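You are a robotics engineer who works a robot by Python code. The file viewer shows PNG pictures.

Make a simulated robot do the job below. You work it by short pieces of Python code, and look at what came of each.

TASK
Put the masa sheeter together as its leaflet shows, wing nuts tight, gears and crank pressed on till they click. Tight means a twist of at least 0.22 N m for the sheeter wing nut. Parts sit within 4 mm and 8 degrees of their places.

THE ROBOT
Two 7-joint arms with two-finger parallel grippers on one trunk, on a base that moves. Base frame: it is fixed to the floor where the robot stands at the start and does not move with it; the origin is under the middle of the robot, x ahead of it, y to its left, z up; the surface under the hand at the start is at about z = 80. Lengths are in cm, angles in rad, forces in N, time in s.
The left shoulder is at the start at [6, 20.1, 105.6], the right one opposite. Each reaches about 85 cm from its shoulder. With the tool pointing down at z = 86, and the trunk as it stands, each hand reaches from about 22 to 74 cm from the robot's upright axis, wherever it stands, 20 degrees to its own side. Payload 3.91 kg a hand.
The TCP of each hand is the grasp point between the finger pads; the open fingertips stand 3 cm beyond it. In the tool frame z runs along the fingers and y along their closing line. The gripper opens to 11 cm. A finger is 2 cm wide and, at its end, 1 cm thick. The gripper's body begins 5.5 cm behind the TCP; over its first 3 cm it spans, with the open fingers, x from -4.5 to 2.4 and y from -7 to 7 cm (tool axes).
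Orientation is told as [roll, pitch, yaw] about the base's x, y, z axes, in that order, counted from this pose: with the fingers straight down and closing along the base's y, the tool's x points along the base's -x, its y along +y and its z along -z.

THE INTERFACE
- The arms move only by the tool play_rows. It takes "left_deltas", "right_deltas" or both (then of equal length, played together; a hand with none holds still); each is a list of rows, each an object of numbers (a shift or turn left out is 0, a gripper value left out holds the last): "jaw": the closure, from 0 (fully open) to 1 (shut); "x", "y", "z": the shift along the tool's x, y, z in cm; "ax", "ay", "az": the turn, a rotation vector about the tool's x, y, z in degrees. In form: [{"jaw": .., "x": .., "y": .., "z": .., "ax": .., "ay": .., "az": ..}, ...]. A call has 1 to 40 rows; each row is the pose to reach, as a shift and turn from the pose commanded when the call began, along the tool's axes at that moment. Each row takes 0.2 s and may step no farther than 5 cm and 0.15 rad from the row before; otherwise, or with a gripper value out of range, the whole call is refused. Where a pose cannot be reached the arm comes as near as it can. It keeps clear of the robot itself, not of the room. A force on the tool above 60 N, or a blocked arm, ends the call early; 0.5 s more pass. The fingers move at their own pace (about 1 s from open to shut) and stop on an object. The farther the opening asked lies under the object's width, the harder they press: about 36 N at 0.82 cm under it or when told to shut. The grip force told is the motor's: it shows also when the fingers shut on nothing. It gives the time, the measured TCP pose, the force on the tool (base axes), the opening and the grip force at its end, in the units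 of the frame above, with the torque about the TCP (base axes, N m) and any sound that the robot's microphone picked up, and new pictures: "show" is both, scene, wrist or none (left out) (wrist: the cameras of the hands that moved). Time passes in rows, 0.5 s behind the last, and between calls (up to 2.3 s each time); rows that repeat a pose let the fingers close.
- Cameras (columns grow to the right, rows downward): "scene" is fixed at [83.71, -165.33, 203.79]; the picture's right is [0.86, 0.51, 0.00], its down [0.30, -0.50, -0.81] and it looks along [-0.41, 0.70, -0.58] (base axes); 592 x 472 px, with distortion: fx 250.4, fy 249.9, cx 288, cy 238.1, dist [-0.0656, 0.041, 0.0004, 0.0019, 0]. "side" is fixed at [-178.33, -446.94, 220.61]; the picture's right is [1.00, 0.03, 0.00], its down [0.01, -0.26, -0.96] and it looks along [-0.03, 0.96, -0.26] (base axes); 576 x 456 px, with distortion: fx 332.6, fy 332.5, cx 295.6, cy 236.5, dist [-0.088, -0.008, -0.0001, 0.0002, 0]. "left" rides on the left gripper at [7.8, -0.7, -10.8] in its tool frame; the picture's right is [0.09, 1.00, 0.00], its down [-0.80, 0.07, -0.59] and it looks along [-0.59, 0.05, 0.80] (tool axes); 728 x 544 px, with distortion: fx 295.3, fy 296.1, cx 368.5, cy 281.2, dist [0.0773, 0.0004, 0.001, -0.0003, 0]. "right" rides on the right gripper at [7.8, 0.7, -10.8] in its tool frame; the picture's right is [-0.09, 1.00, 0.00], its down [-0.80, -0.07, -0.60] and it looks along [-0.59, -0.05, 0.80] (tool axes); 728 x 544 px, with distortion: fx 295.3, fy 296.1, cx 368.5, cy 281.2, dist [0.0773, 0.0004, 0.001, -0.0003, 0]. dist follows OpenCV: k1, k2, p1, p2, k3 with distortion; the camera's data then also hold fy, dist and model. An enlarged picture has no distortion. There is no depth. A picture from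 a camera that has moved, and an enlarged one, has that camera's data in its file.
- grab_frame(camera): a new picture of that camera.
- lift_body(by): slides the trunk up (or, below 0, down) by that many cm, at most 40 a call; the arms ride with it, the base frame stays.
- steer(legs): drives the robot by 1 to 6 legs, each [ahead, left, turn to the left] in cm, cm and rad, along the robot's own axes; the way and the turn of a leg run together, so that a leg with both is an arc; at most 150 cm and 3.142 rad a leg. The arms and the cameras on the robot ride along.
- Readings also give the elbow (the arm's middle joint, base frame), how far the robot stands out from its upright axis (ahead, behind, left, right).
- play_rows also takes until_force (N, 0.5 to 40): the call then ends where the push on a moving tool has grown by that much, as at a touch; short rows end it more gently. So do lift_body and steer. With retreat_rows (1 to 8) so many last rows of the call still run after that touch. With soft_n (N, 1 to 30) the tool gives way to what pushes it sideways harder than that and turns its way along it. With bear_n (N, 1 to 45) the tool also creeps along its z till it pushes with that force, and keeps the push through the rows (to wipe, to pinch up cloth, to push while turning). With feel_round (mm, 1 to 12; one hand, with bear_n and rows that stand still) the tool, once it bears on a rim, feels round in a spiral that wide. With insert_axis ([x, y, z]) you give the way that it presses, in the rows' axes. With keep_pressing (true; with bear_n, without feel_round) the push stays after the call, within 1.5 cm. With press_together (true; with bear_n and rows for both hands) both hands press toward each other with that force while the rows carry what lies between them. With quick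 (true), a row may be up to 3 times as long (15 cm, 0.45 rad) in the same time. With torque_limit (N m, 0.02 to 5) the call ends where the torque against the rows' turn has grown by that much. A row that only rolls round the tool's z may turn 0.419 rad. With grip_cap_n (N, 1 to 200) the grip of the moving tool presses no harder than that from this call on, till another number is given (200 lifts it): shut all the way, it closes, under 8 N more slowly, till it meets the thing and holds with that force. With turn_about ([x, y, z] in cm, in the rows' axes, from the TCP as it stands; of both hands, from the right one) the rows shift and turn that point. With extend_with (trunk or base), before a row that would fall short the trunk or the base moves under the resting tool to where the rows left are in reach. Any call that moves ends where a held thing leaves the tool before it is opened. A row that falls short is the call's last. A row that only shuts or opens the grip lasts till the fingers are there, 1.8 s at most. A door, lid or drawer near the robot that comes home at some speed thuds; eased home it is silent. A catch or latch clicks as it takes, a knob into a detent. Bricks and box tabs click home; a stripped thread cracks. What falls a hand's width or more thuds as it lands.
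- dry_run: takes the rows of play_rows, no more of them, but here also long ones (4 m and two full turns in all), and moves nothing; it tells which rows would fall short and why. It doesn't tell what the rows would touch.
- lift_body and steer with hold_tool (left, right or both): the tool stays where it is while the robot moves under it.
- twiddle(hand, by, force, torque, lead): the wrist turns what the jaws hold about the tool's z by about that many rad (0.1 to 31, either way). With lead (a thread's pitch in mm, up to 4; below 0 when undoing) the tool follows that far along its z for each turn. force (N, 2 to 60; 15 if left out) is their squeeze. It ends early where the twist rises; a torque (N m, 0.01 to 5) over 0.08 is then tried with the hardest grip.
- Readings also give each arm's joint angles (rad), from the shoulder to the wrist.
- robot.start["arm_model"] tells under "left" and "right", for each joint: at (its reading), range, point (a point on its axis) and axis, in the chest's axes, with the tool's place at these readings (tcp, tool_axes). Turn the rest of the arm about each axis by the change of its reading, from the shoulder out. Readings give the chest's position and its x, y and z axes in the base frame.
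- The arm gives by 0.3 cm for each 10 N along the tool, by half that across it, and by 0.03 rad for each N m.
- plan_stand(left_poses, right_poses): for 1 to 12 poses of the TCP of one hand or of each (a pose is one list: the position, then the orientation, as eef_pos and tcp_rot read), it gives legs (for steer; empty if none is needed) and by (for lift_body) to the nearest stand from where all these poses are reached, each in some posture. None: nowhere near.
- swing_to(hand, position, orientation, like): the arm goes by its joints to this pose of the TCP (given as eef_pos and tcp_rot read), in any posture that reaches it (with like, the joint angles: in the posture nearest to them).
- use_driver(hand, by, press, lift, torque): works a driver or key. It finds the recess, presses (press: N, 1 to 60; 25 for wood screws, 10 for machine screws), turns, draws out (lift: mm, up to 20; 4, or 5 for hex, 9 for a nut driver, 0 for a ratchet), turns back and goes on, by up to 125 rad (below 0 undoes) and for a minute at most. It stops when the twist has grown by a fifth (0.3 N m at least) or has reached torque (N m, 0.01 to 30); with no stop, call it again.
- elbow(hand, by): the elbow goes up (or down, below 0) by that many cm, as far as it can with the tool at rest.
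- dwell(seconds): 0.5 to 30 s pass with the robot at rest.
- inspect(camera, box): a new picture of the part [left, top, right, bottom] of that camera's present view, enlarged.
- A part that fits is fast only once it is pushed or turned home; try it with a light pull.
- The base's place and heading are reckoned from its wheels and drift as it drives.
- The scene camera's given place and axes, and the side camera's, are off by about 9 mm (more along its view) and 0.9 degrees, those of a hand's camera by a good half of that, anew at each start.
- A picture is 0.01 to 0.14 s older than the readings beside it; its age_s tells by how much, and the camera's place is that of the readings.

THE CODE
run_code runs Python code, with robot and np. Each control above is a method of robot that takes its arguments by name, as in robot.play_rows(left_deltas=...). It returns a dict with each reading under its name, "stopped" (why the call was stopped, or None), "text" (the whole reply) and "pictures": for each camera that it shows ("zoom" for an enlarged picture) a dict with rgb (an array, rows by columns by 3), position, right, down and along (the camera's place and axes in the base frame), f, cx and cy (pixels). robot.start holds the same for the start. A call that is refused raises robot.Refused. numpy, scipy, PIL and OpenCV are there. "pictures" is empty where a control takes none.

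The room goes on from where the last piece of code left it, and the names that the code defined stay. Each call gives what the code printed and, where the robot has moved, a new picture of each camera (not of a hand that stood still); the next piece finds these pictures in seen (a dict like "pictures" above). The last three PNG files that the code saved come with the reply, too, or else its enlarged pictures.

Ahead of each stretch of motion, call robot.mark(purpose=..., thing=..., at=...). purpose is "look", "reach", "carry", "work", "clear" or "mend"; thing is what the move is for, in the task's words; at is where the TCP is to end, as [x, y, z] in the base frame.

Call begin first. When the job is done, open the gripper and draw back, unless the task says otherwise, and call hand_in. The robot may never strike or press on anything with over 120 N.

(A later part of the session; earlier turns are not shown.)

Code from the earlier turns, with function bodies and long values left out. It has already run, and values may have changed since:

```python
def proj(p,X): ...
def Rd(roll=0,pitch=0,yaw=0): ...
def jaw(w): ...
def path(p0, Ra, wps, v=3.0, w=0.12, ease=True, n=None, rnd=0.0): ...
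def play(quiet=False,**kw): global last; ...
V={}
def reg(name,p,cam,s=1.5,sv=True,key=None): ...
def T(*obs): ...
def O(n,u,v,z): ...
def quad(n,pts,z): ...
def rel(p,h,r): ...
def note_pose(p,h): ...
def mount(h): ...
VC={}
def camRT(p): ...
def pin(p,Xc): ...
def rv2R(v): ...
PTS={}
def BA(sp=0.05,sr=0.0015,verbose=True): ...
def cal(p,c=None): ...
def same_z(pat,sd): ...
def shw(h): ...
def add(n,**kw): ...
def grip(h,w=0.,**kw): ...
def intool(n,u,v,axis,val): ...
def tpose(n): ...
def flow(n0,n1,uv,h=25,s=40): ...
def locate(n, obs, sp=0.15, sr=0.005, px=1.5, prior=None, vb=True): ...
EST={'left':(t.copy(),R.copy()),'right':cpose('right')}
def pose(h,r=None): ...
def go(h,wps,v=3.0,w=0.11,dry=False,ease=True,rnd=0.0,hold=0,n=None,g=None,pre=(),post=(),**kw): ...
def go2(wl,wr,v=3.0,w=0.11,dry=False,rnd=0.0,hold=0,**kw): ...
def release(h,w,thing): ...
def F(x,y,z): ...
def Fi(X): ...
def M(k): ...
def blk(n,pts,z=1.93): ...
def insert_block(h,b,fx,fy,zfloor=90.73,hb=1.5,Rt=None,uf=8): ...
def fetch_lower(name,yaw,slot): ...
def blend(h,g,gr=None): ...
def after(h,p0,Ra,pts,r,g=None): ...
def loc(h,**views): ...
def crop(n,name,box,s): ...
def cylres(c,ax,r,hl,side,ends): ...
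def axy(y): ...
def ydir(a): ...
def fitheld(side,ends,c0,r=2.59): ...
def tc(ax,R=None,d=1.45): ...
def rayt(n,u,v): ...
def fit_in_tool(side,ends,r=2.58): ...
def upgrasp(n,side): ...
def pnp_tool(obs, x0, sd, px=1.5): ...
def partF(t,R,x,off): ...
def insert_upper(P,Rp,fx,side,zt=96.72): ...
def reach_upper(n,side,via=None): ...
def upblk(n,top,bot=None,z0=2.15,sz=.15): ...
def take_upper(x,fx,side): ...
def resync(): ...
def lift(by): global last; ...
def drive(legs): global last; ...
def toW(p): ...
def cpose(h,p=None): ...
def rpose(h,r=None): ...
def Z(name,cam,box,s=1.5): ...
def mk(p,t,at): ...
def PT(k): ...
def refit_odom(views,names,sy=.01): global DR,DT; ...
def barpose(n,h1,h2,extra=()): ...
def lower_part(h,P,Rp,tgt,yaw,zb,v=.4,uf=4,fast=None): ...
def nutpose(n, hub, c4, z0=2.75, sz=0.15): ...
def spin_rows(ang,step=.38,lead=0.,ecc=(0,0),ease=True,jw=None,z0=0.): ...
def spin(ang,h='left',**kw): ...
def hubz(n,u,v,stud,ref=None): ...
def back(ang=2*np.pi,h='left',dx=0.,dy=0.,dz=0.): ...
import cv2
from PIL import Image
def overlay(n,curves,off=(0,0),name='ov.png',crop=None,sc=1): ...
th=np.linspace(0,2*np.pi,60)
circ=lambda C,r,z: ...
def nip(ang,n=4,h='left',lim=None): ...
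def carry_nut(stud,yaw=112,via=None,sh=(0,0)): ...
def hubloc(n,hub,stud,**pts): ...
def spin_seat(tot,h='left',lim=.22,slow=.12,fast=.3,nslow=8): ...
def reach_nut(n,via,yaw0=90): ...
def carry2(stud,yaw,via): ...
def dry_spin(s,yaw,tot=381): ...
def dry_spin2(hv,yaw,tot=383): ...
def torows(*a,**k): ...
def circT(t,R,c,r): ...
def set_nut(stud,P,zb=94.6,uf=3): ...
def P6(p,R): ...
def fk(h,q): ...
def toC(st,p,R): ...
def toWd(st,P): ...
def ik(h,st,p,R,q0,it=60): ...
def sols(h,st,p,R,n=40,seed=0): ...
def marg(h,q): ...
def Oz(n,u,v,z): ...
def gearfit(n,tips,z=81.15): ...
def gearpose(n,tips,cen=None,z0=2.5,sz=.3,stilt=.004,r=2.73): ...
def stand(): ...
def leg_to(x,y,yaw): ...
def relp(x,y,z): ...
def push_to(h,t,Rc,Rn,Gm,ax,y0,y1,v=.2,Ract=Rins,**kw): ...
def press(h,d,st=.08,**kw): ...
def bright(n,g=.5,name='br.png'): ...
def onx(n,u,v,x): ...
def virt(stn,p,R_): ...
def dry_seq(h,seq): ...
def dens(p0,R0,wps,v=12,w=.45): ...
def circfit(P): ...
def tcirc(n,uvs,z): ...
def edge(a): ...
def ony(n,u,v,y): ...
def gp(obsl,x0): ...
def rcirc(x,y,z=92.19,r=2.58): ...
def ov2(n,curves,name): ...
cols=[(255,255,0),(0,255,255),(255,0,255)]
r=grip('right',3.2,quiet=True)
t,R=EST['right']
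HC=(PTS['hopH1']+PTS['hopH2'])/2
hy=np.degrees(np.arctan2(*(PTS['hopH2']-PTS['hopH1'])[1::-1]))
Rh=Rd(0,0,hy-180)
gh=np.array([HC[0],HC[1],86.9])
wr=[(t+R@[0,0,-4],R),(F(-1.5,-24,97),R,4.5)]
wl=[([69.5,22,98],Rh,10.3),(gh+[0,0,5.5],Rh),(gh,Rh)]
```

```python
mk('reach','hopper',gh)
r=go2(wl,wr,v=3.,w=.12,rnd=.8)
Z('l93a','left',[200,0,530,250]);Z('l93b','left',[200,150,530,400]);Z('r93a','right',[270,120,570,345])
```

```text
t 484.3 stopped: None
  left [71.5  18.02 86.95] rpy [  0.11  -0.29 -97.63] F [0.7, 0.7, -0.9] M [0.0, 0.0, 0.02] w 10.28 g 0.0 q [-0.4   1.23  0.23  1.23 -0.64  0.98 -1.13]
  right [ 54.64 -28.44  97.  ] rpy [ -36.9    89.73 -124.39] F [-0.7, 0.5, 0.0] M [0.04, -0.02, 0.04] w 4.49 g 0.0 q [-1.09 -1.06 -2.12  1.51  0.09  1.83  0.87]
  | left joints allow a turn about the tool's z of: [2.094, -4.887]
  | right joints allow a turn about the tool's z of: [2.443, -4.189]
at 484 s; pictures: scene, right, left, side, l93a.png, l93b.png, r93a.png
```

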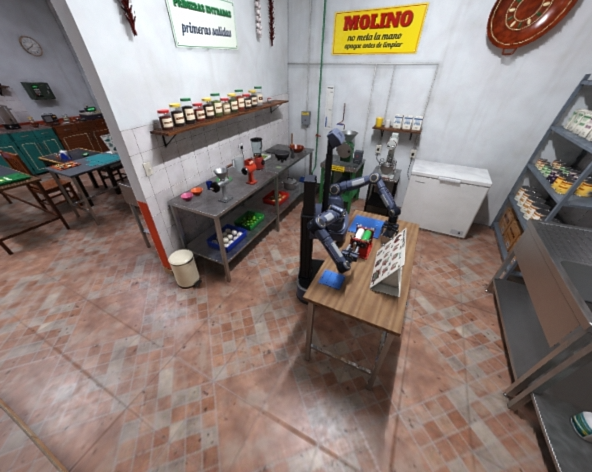

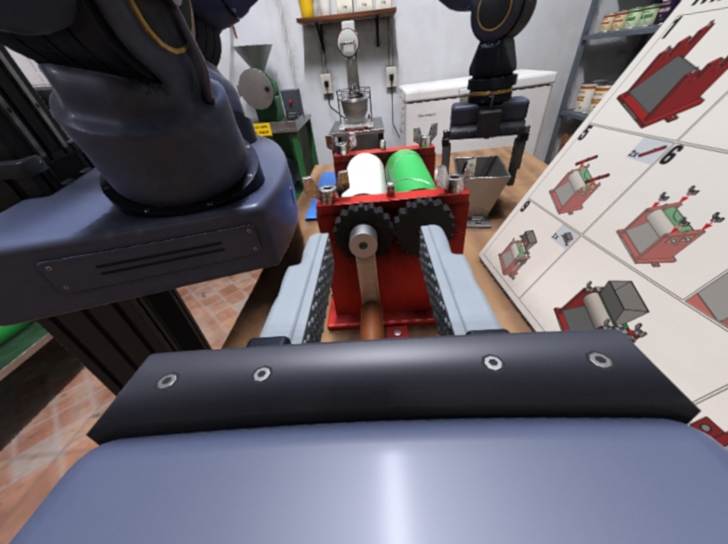

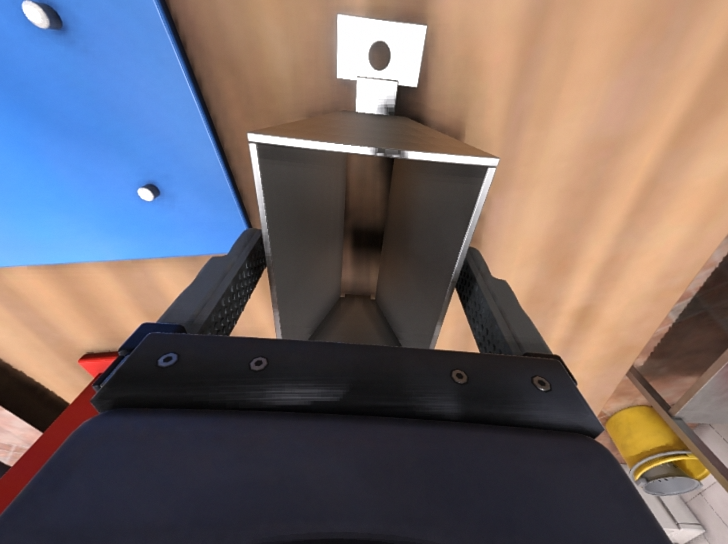

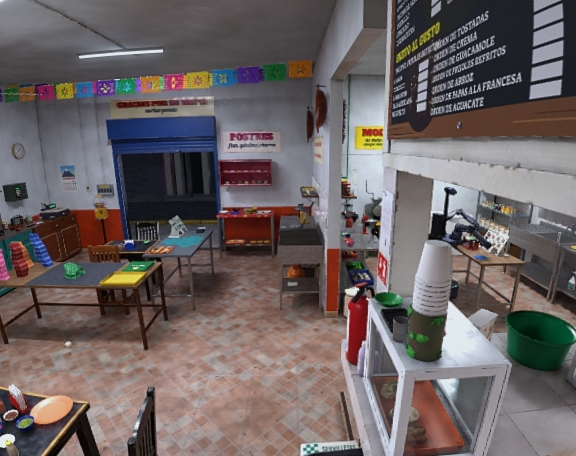

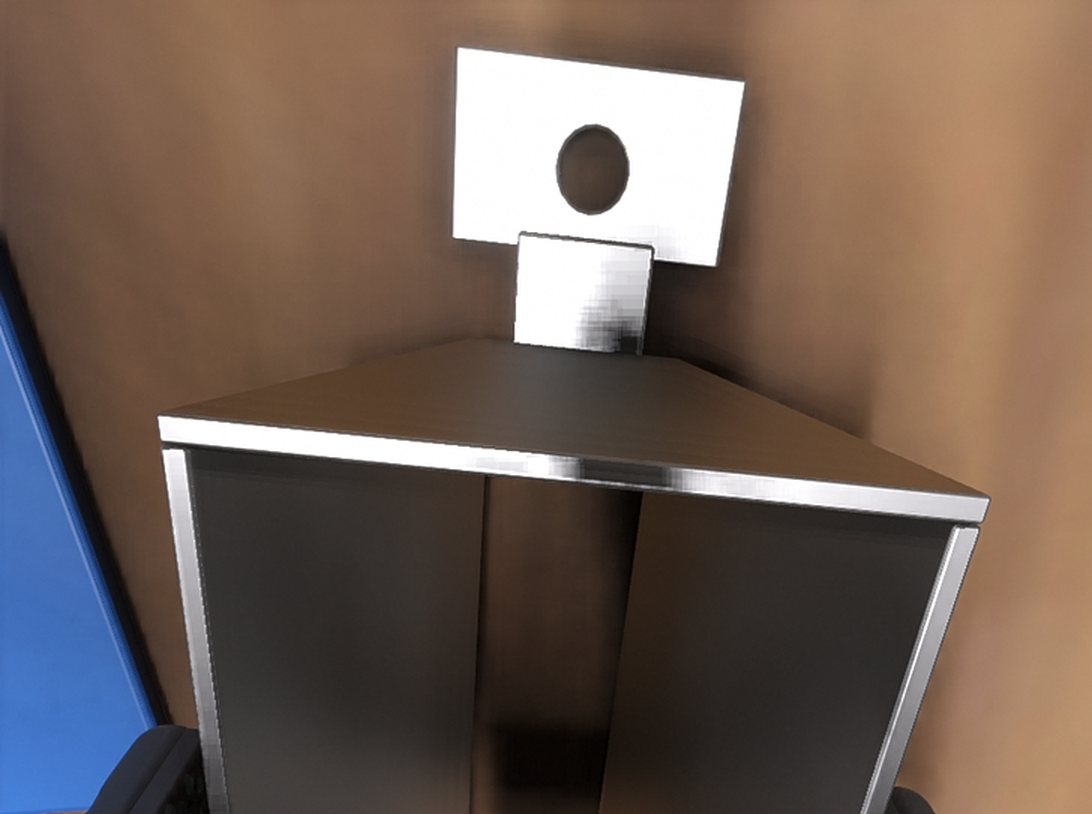

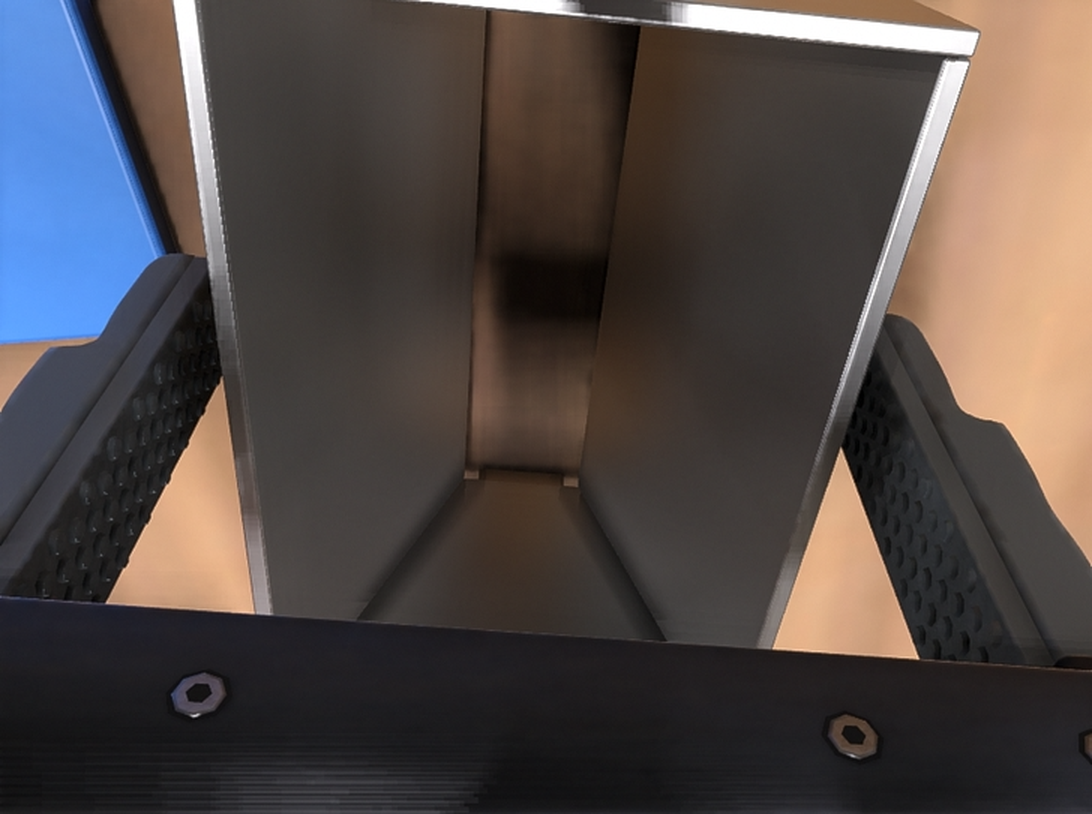

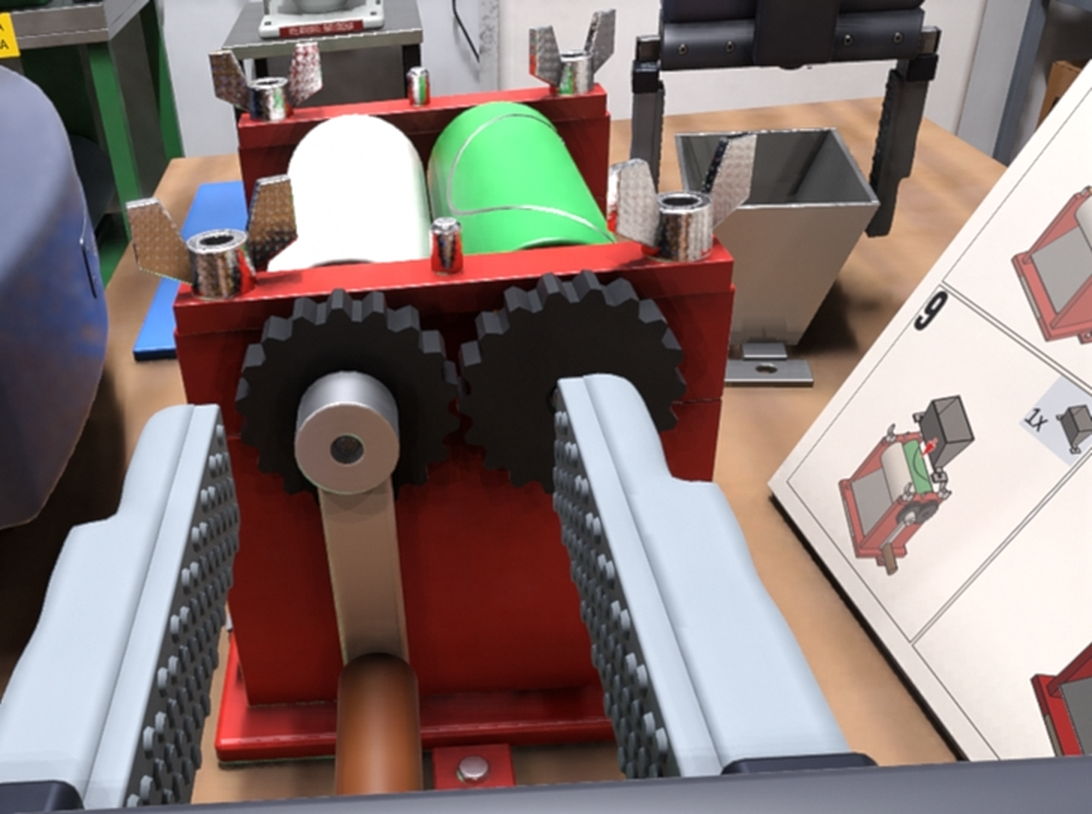

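```python
def hoppose(a,b,hole,cl,cr,el,er):
    x=pnp_tool([(a,(8.48,0,6.99),*hole),(a,(6.17,-4.15,0),*cl),(a,(6.17,4.15,0),*cr)],[0,0,-.4,0,0,0],[1,1,.3,.006,.006,.05])
    for uv in (el,er):
        o,d=rayt(b,*uv);Rm=rv2R(x[3:]);o=Rm.T@(o-x[:3]);d=Rm.T@d;print('edge pt in hopper frame',o+d*(0-o[2])/d[2])
    return x
xh=hoppose('l93a','l93b',(592,169),(158,416),(990,497),(255,613),(773,648))
print('hole d',np.linalg.norm(O('l93a',556,167,80.34)-O('l93a',629,172,80.34)))
```

```text
part in tool [ 0.04  0.05 -0.46] [ 0.07 -0.33 -0.22] res [ 0.3 -0.6  0.   0.3 -0.3  0.1]
edge pt in hopper frame [-3.39 -4.17  0.  ]
edge pt in hopper frame [-3.41  4.11  0.  ]
hole d 1.0379646620785619
at 484 s; pictures: none, as the robot has not moved
```

```python
t,R=EST['left'];sh=np.array([.04,.05,0])
r=play(left_deltas=[dict(x=.04,y=.05,jaw=jaw(9.2)),dict(x=.04,y=.05,jaw=jaw(7.0))],grip_cap_n=20);EST['left']=(t+R@sh,R)
Z('l94a','left',[200,0,530,250])
t,R=EST['left'];Rp=Rd(0,0,2.6-90)
# ear underside is 6.87 below the TCP
hv=F(0,-.02,95.78+6.87+.8)
wp=[(t+[0,0,4],R),([70.5,16,102],R),([64,7,106.5],Rd(0,0,-92)),(hv+[.5,.7,2.2],Rp),(hv,Rp)]
d=go('left',wp,v=2.8,rnd=.8,dry=True)
```

```text
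t 486.1 stopped: None
  left [71.53 17.94 86.91] rpy [  0.06  -0.06 -97.52] F [0.1, 0.7, 0.1] M [-0.05, 0.01, -0.02] w 8.32 g 16.9 q [-0.4   1.23  0.23  1.23 -0.64  0.98 -1.13]
  | left joints allow a turn about the tool's z of: [2.094, -4.887]
18 every row is in reach
at 486 s; pictures: scene, left, side, l94a.png
```

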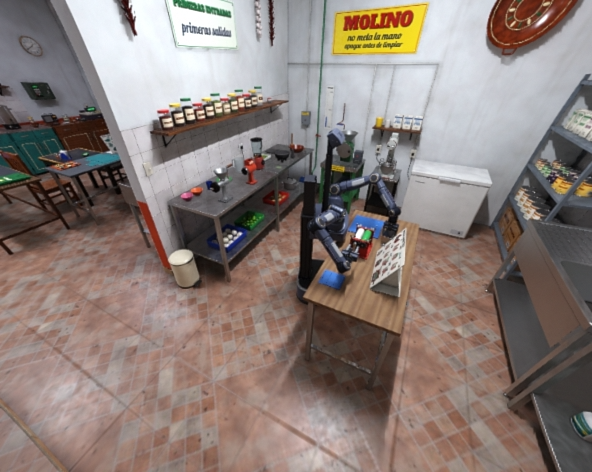

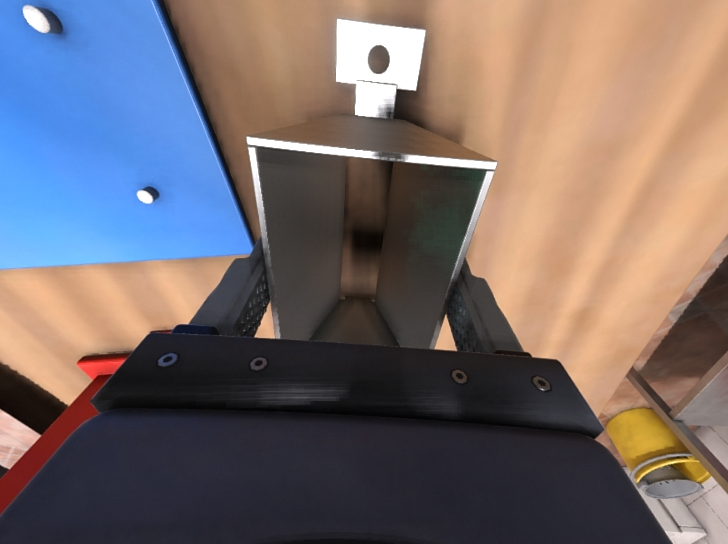

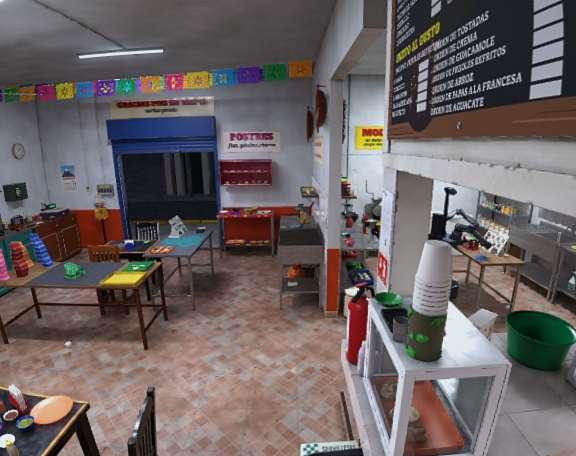

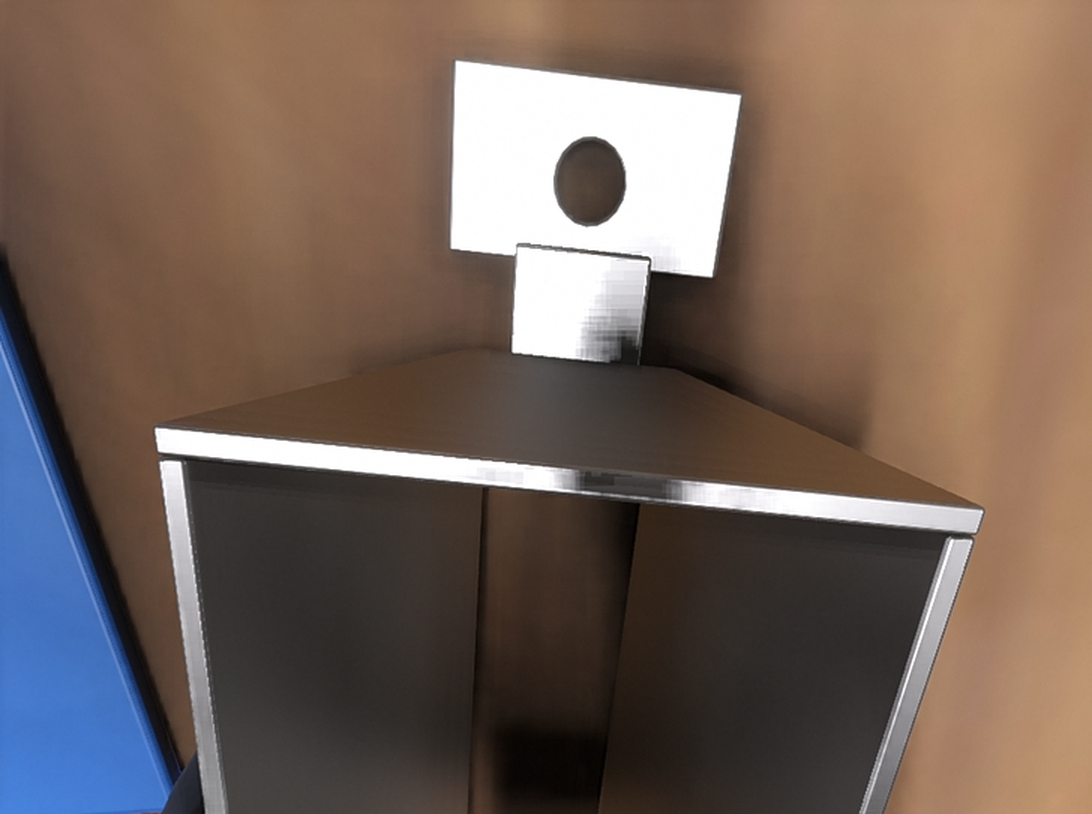

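```python
mk('carry','hopper',F(0,0,101.4))
r=go('left',wp,v=2.6,rnd=.8)
Z('l95a','left',[200,0,530,250]);Z('l95b','left',[200,150,530,400]);Z('r95a','right',[300,80,500,230])
```

```text
t 490.3 stopped: None
  left [ 55.16  -4.23 103.32] rpy [ -0.06  -0.11 -87.43] F [-0.6, 0.7, -2.1] M [0.01, 0.03, 0.0] w 8.35 g 21.5 q [-0.93  0.98  0.33  1.36 -0.44  1.2  -0.48]
  | left joints allow a turn about the tool's z of: [2.793, -4.189]
  est [ 55.47  -4.06 103.36] [ -0.    -0.03 -87.38]
at 490 s; pictures: scene, right, left, side, l95a.png, l95b.png, r95a.png
```

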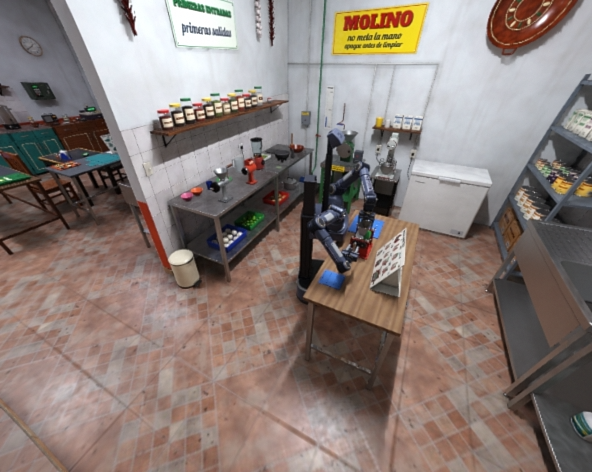

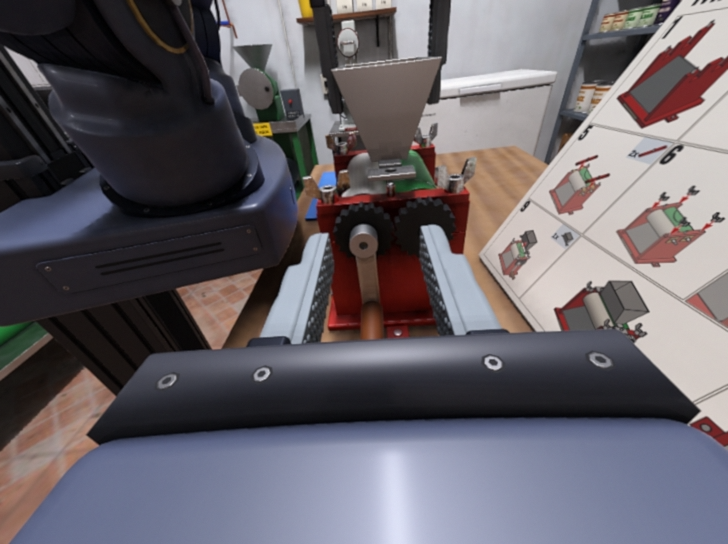

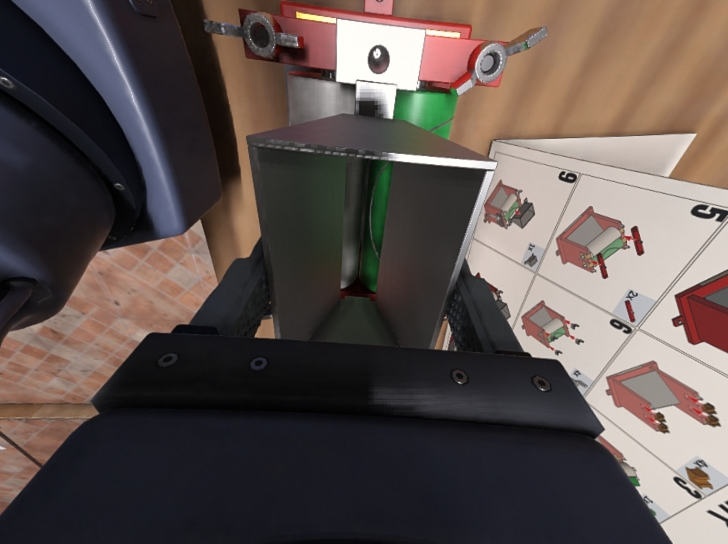

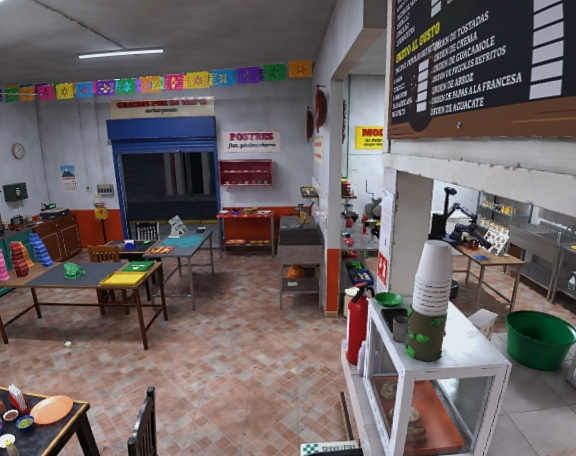

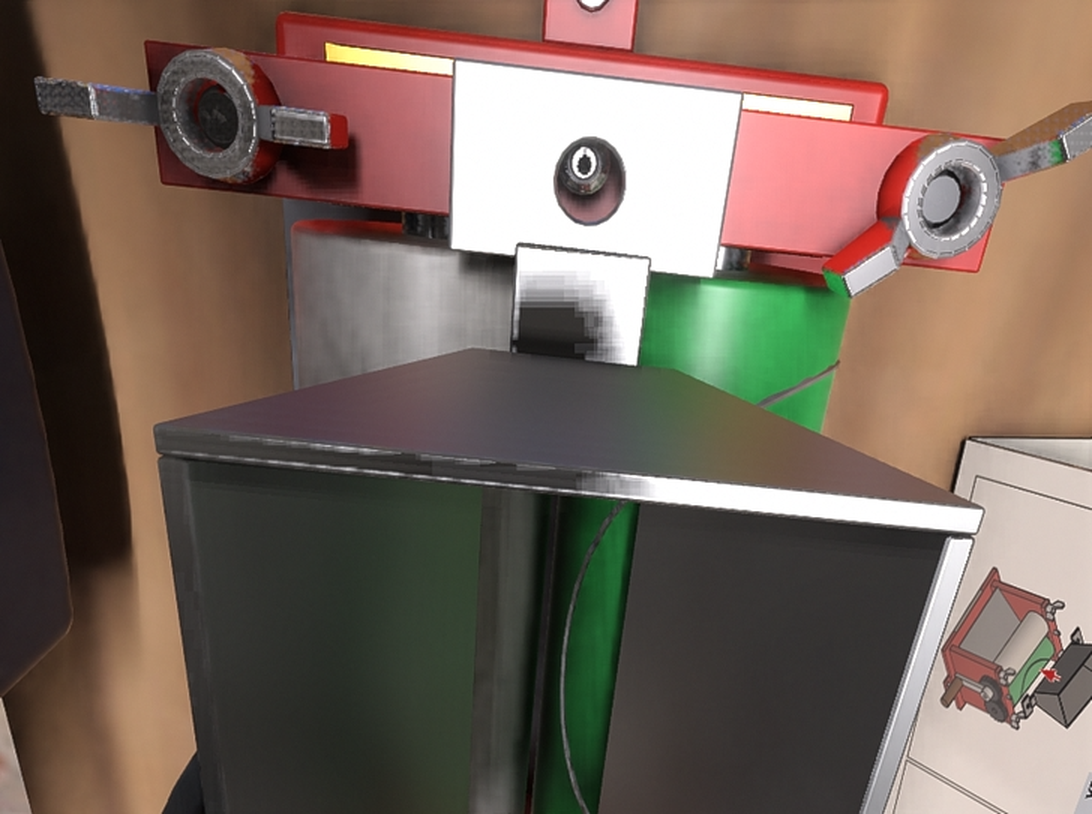

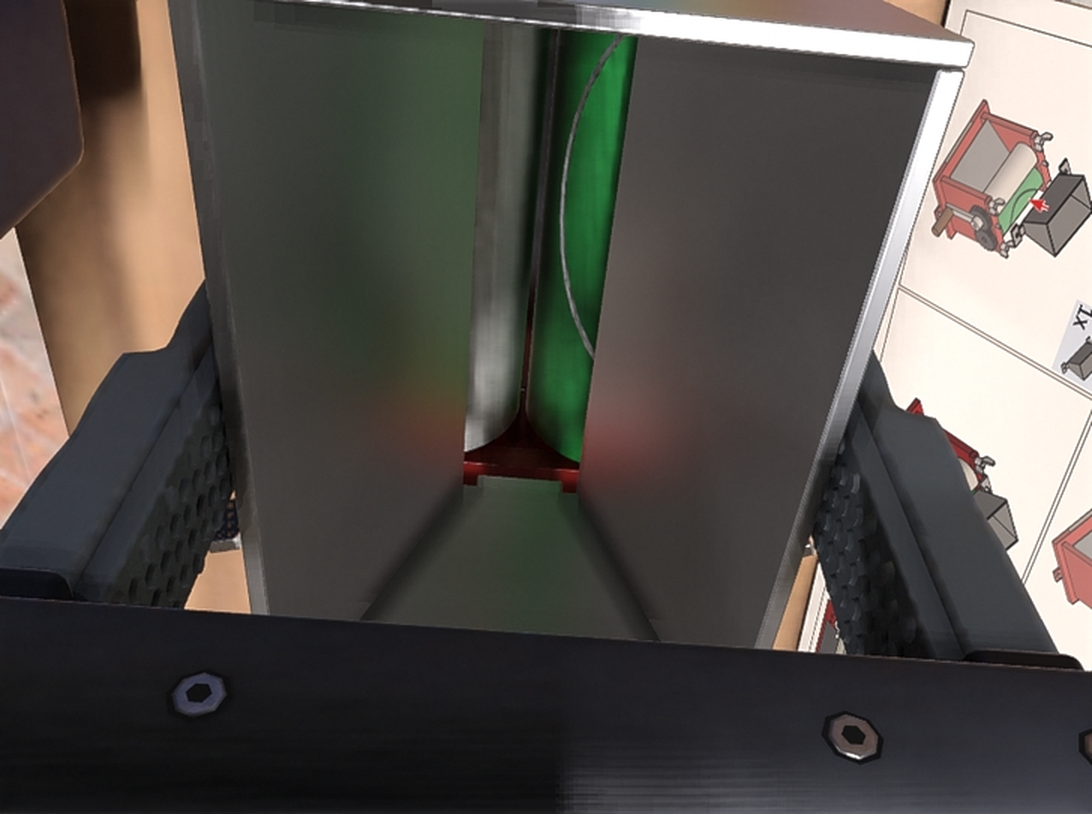

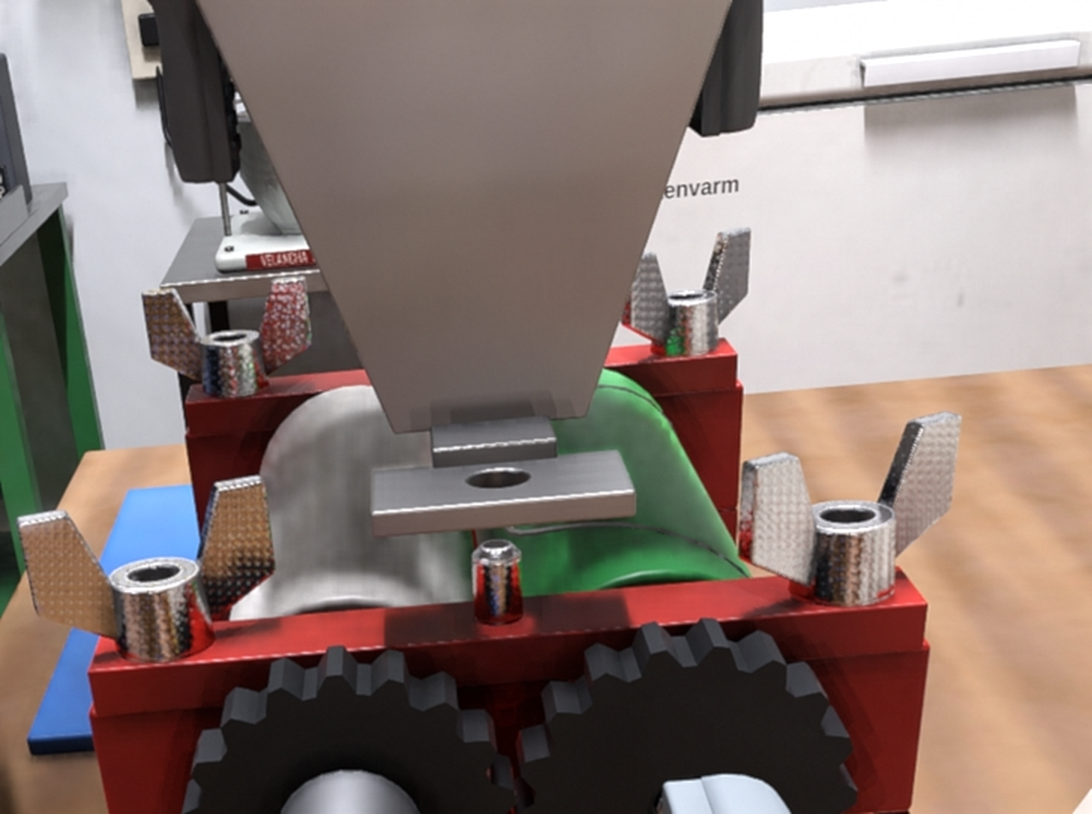

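```python
t,R=loc('left',l95a=dict(bLFo=(145,41),bLFi=(161,183),bLBi=(979,272),pinL=(584,162)))
xh=hoppose('l95a','l95b',(590,181),(154,427),(984,508),(253,613),(772,648))
Rm=R@rv2R(xh[3:]);c0=t+R@xh[:3];HL=c0+Rm@[8.48,0,6.99];HR=c0+Rm@[-8.48,0,6.99];print('holes',Fi(HL),Fi(HR),'pin L seen',Fi(O('l95a',584,162,95.78)),'pins',Fi(PTS['pinL']),Fi(PTS['pinR']))
tr,Rr_=loc('right',r95a=dict(bRFo=(89,675),bRBo=(926,603),pinR=(497,546),bLBi=(737,352),bLFi=(187,401)))
print('right hole seen',ony('r95a',498,477,Fi(HR)[1]),'pin',ony('r95a',497,546,-8.55))
```

```text
corr [ 0.04 -0.01  0.14] [ 0.01  0.07 -0.34] res px [-0.8 -1.5  0.5  1.1 -0.3  0.4  0.6  0.2] 
 tool [ 55.48  -4.09 103.46] [ -0.03  -0.07 -87.62]
 in frame [  0.07  -0.03 103.46]
part in tool [-0.06  0.01 -0.53] [-0.09 -0.6  -0.2 ] res [-0.2 -1.1  0.4  0.3 -0.3  0.4]
edge pt in hopper frame [-3.22 -4.14  0.  ]
edge pt in hopper frame [-3.21  4.1   0.  ]
holes [ 0.09  8.31 96.9 ] [ 0.08 -8.65 97.1 ] pin L seen [-0.01  8.5  95.78] pins [-0.    8.5  95.78] [ 0.01 -8.55 95.78]
corr [ 0.03 -0.27  0.11] [-0.24  0.24 -0.08] res px [-0.5 -0.6  0.1  1.4  0.5 -1.3  1.2 -0.4 -1.5  1.4] 
 tool [ 55.   -28.58  96.91] [ -46.25   89.59 -133.83]
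 in frame [ -1.52 -24.48  96.91]
right hole seen [ 0.06 -8.65 96.88] pin [ 0.   -8.55 95.76]
at 490 s; pictures: none, as the robot has not moved
```

```python
t,Rc=EST['left'];dl=F(-.075,.145,0)-F(0,0,0);p1=t+dl+[0,0,-.35];p2=t+dl+[0,0,-2.25]
pts=[(p1,Rc,None)]+path(p1,Rc,[(p2,Rc)],v=.18,ease=False)
r=play(left_deltas=torows(t,Rc,pts),until_force=3.5);zz=(cpose('left')[0][2]+rpose('left')[0][2])/2;print(zz,t[2]-zz)
Z('l96a','left',[200,0,530,250]);Z('r96a','right',[300,80,500,230])
```

```text
t 492.0 stopped: stopped in row 6 (left hand): the force on the tool changed by as much as was asked; the commanded pose now lies on the row's line, as far along as the tool got
  left [ 55.07  -4.11 102.56] rpy [ -0.06  -0.23 -87.43] F [-0.4, 1.0, 0.8] M [-0.06, -0.01, 0.04] w 8.35 g 21.0 q [-0.93  0.99  0.33  1.38 -0.44  1.17 -0.48]
  | left joints allow a turn about the tool's z of: [2.793, -4.189]
  | stopped in row 6 (left hand): the force on the tool changed by as much as was asked; the commanded pose now lies on the row's line, as far along as the tool got
102.53964660946173 0.922057203157749
at 492 s; pictures: scene, left, side, l96a.png, r96a.png
```

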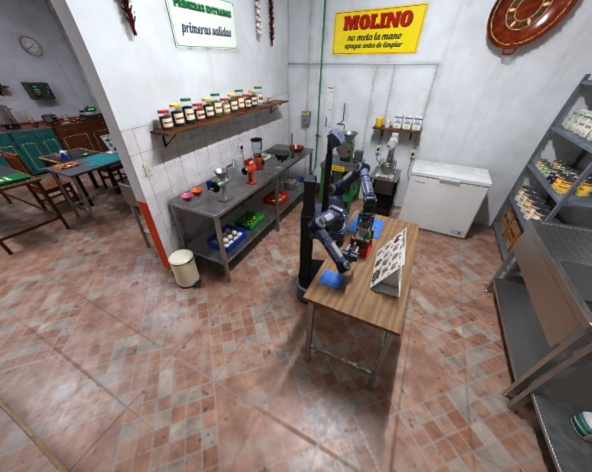

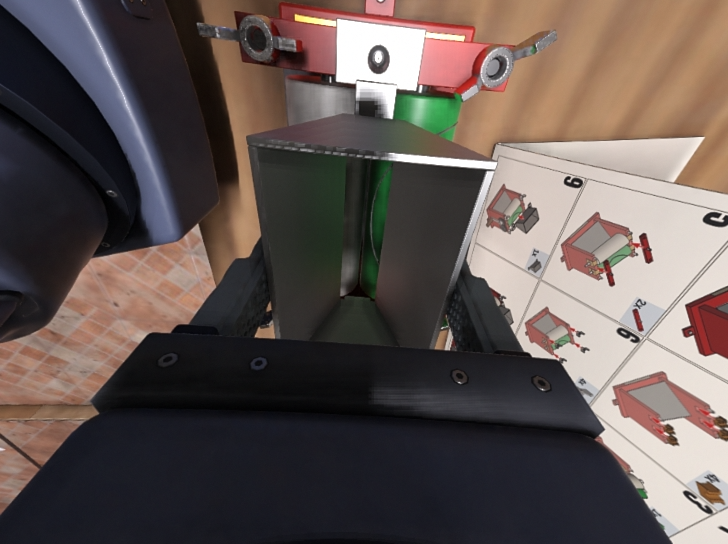

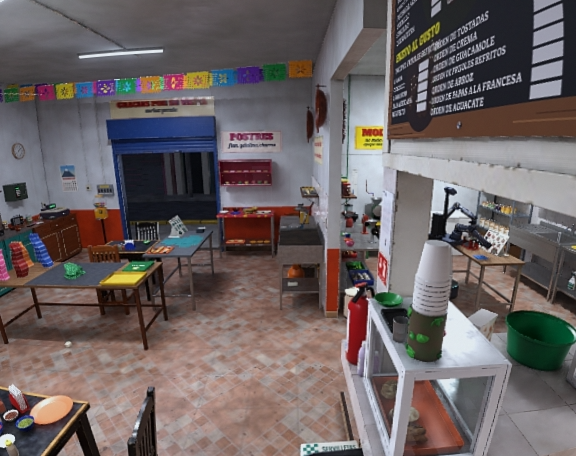

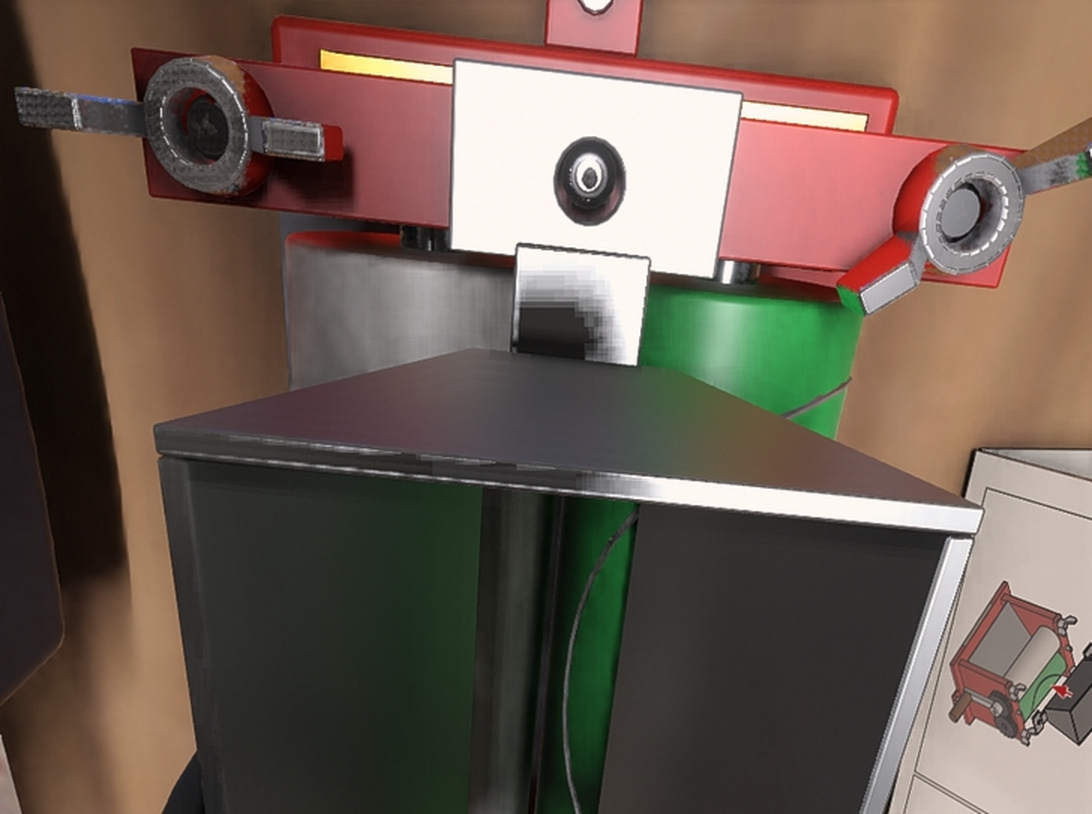

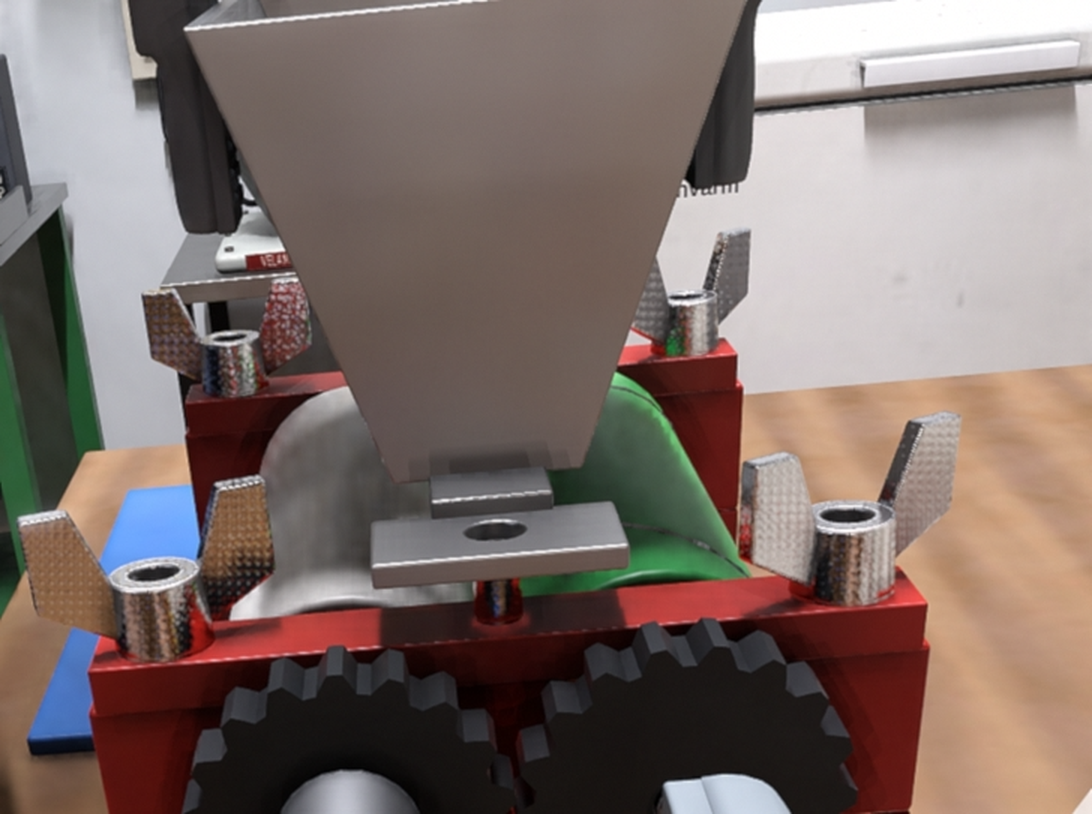

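```python
t,R=loc('left',l96a=dict(bLFo=(132,48),bLFi=(148,197),bLBi=(998,288),pinL=(589,177)))
xh=hoppose('l96a','l95b',(590,181),(154,427),(984,508),(253,613),(772,648))
Rm=R@rv2R(xh[3:]);c0=t+R@xh[:3];HL=c0+Rm@[8.48,0,6.99];HR=c0+Rm@[-8.48,0,6.99];print('holes',Fi(HL),Fi(HR))
loc('right',r96a=dict(bRFo=(89,675),bRBo=(926,603),bLBi=(737,352),bLFi=(187,401)));VC[V['r96a']['key']]=VC[V['r95a']['key']] if V['r96a']['key']==V['r95a']['key'] else VC[V['r96a']['key']]
for y in (-8.7,-8.6,-8.5,-8.4): print('right hole',ony('r96a',495,530,y))
Z('r96b','right',[362,155,422,200]);Z('l96b','left',[350,35,410,80])
```

```text
corr [0.12 0.05 0.06] [ 0.02 -0.08 -0.28] res px [-1.5 -0.3  1.4  0.4 -0.3  1.1  0.6 -1. ] 
 tool [ 55.39  -3.94 102.58] [  0.02  -0.05 -87.59]
 in frame [ -0.01   0.12 102.58]
part in tool [-0.06  0.01 -0.53] [-0.09 -0.6  -0.2 ] res [-0.2 -1.1  0.4  0.3 -0.3  0.4]
edge pt in hopper frame [-3.22 -4.14  0.  ]
edge pt in hopper frame [-3.21  4.1   0.  ]
holes [ 0.01  8.46 96.02] [ 0.01 -8.5  96.22]
corr [ 0.02 -0.27  0.1 ] [-0.23  0.23 -0.09] res px [-0.3 -1.3  0.5  0.8  1.2 -0.4 -1.5  1.3] 
 tool [ 54.99 -28.58  96.89] [ -48.21   89.62 -135.8 ]
 in frame [ -1.53 -24.48  96.89]
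right hole [-0.03 -8.7  96.06]
right hole [-0.03 -8.6  96.03]
right hole [-0.02 -8.5  95.99]
right hole [-0.02 -8.4  95.96]
at 492 s; pictures: r96b.png, l96b.png
```

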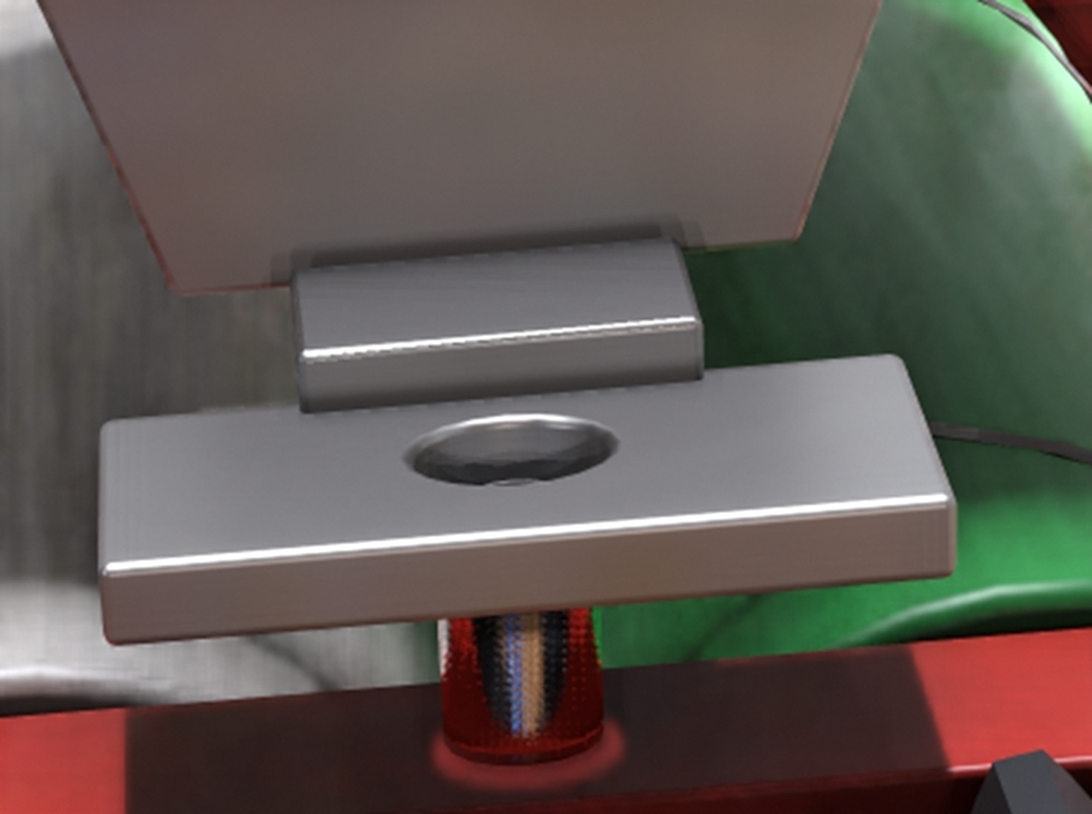

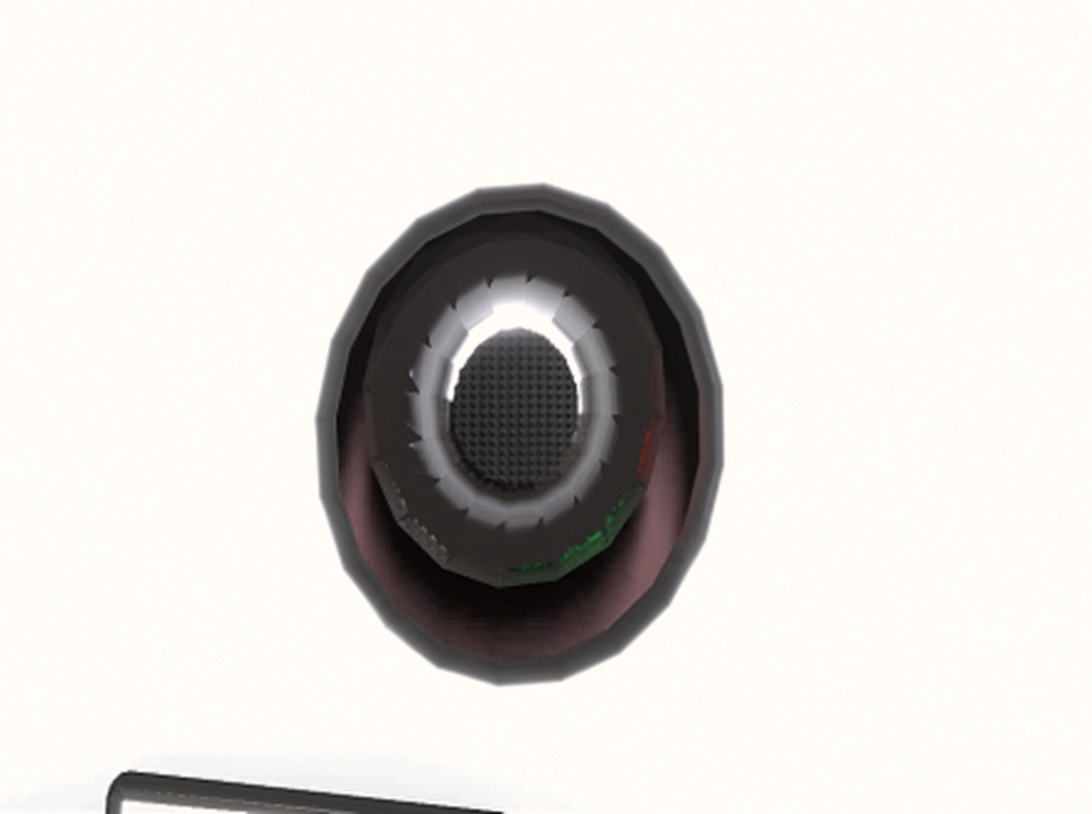

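```python
print(EST)
a=Z('r1','right',[300,80,500,230]); b=Z('l1','left',[200,0,530,250])
```

```text
{'left': (array([ 55.39,  -3.94, 102.58]), array([[-0.05,  1.  , -0.  ],
       [ 1.  ,  0.05, -0.  ],
       [-0.  , -0.  , -1.  ]])), 'right': (array([ 54.99, -28.58,  96.89]), array([[ 0.  ,  1.  , -0.04],
       [ 0.  ,  0.04,  1.  ],
       [ 1.  , -0.  , -0.  ]]))}
at 492 s; pictures: r1.png, l1.png
```

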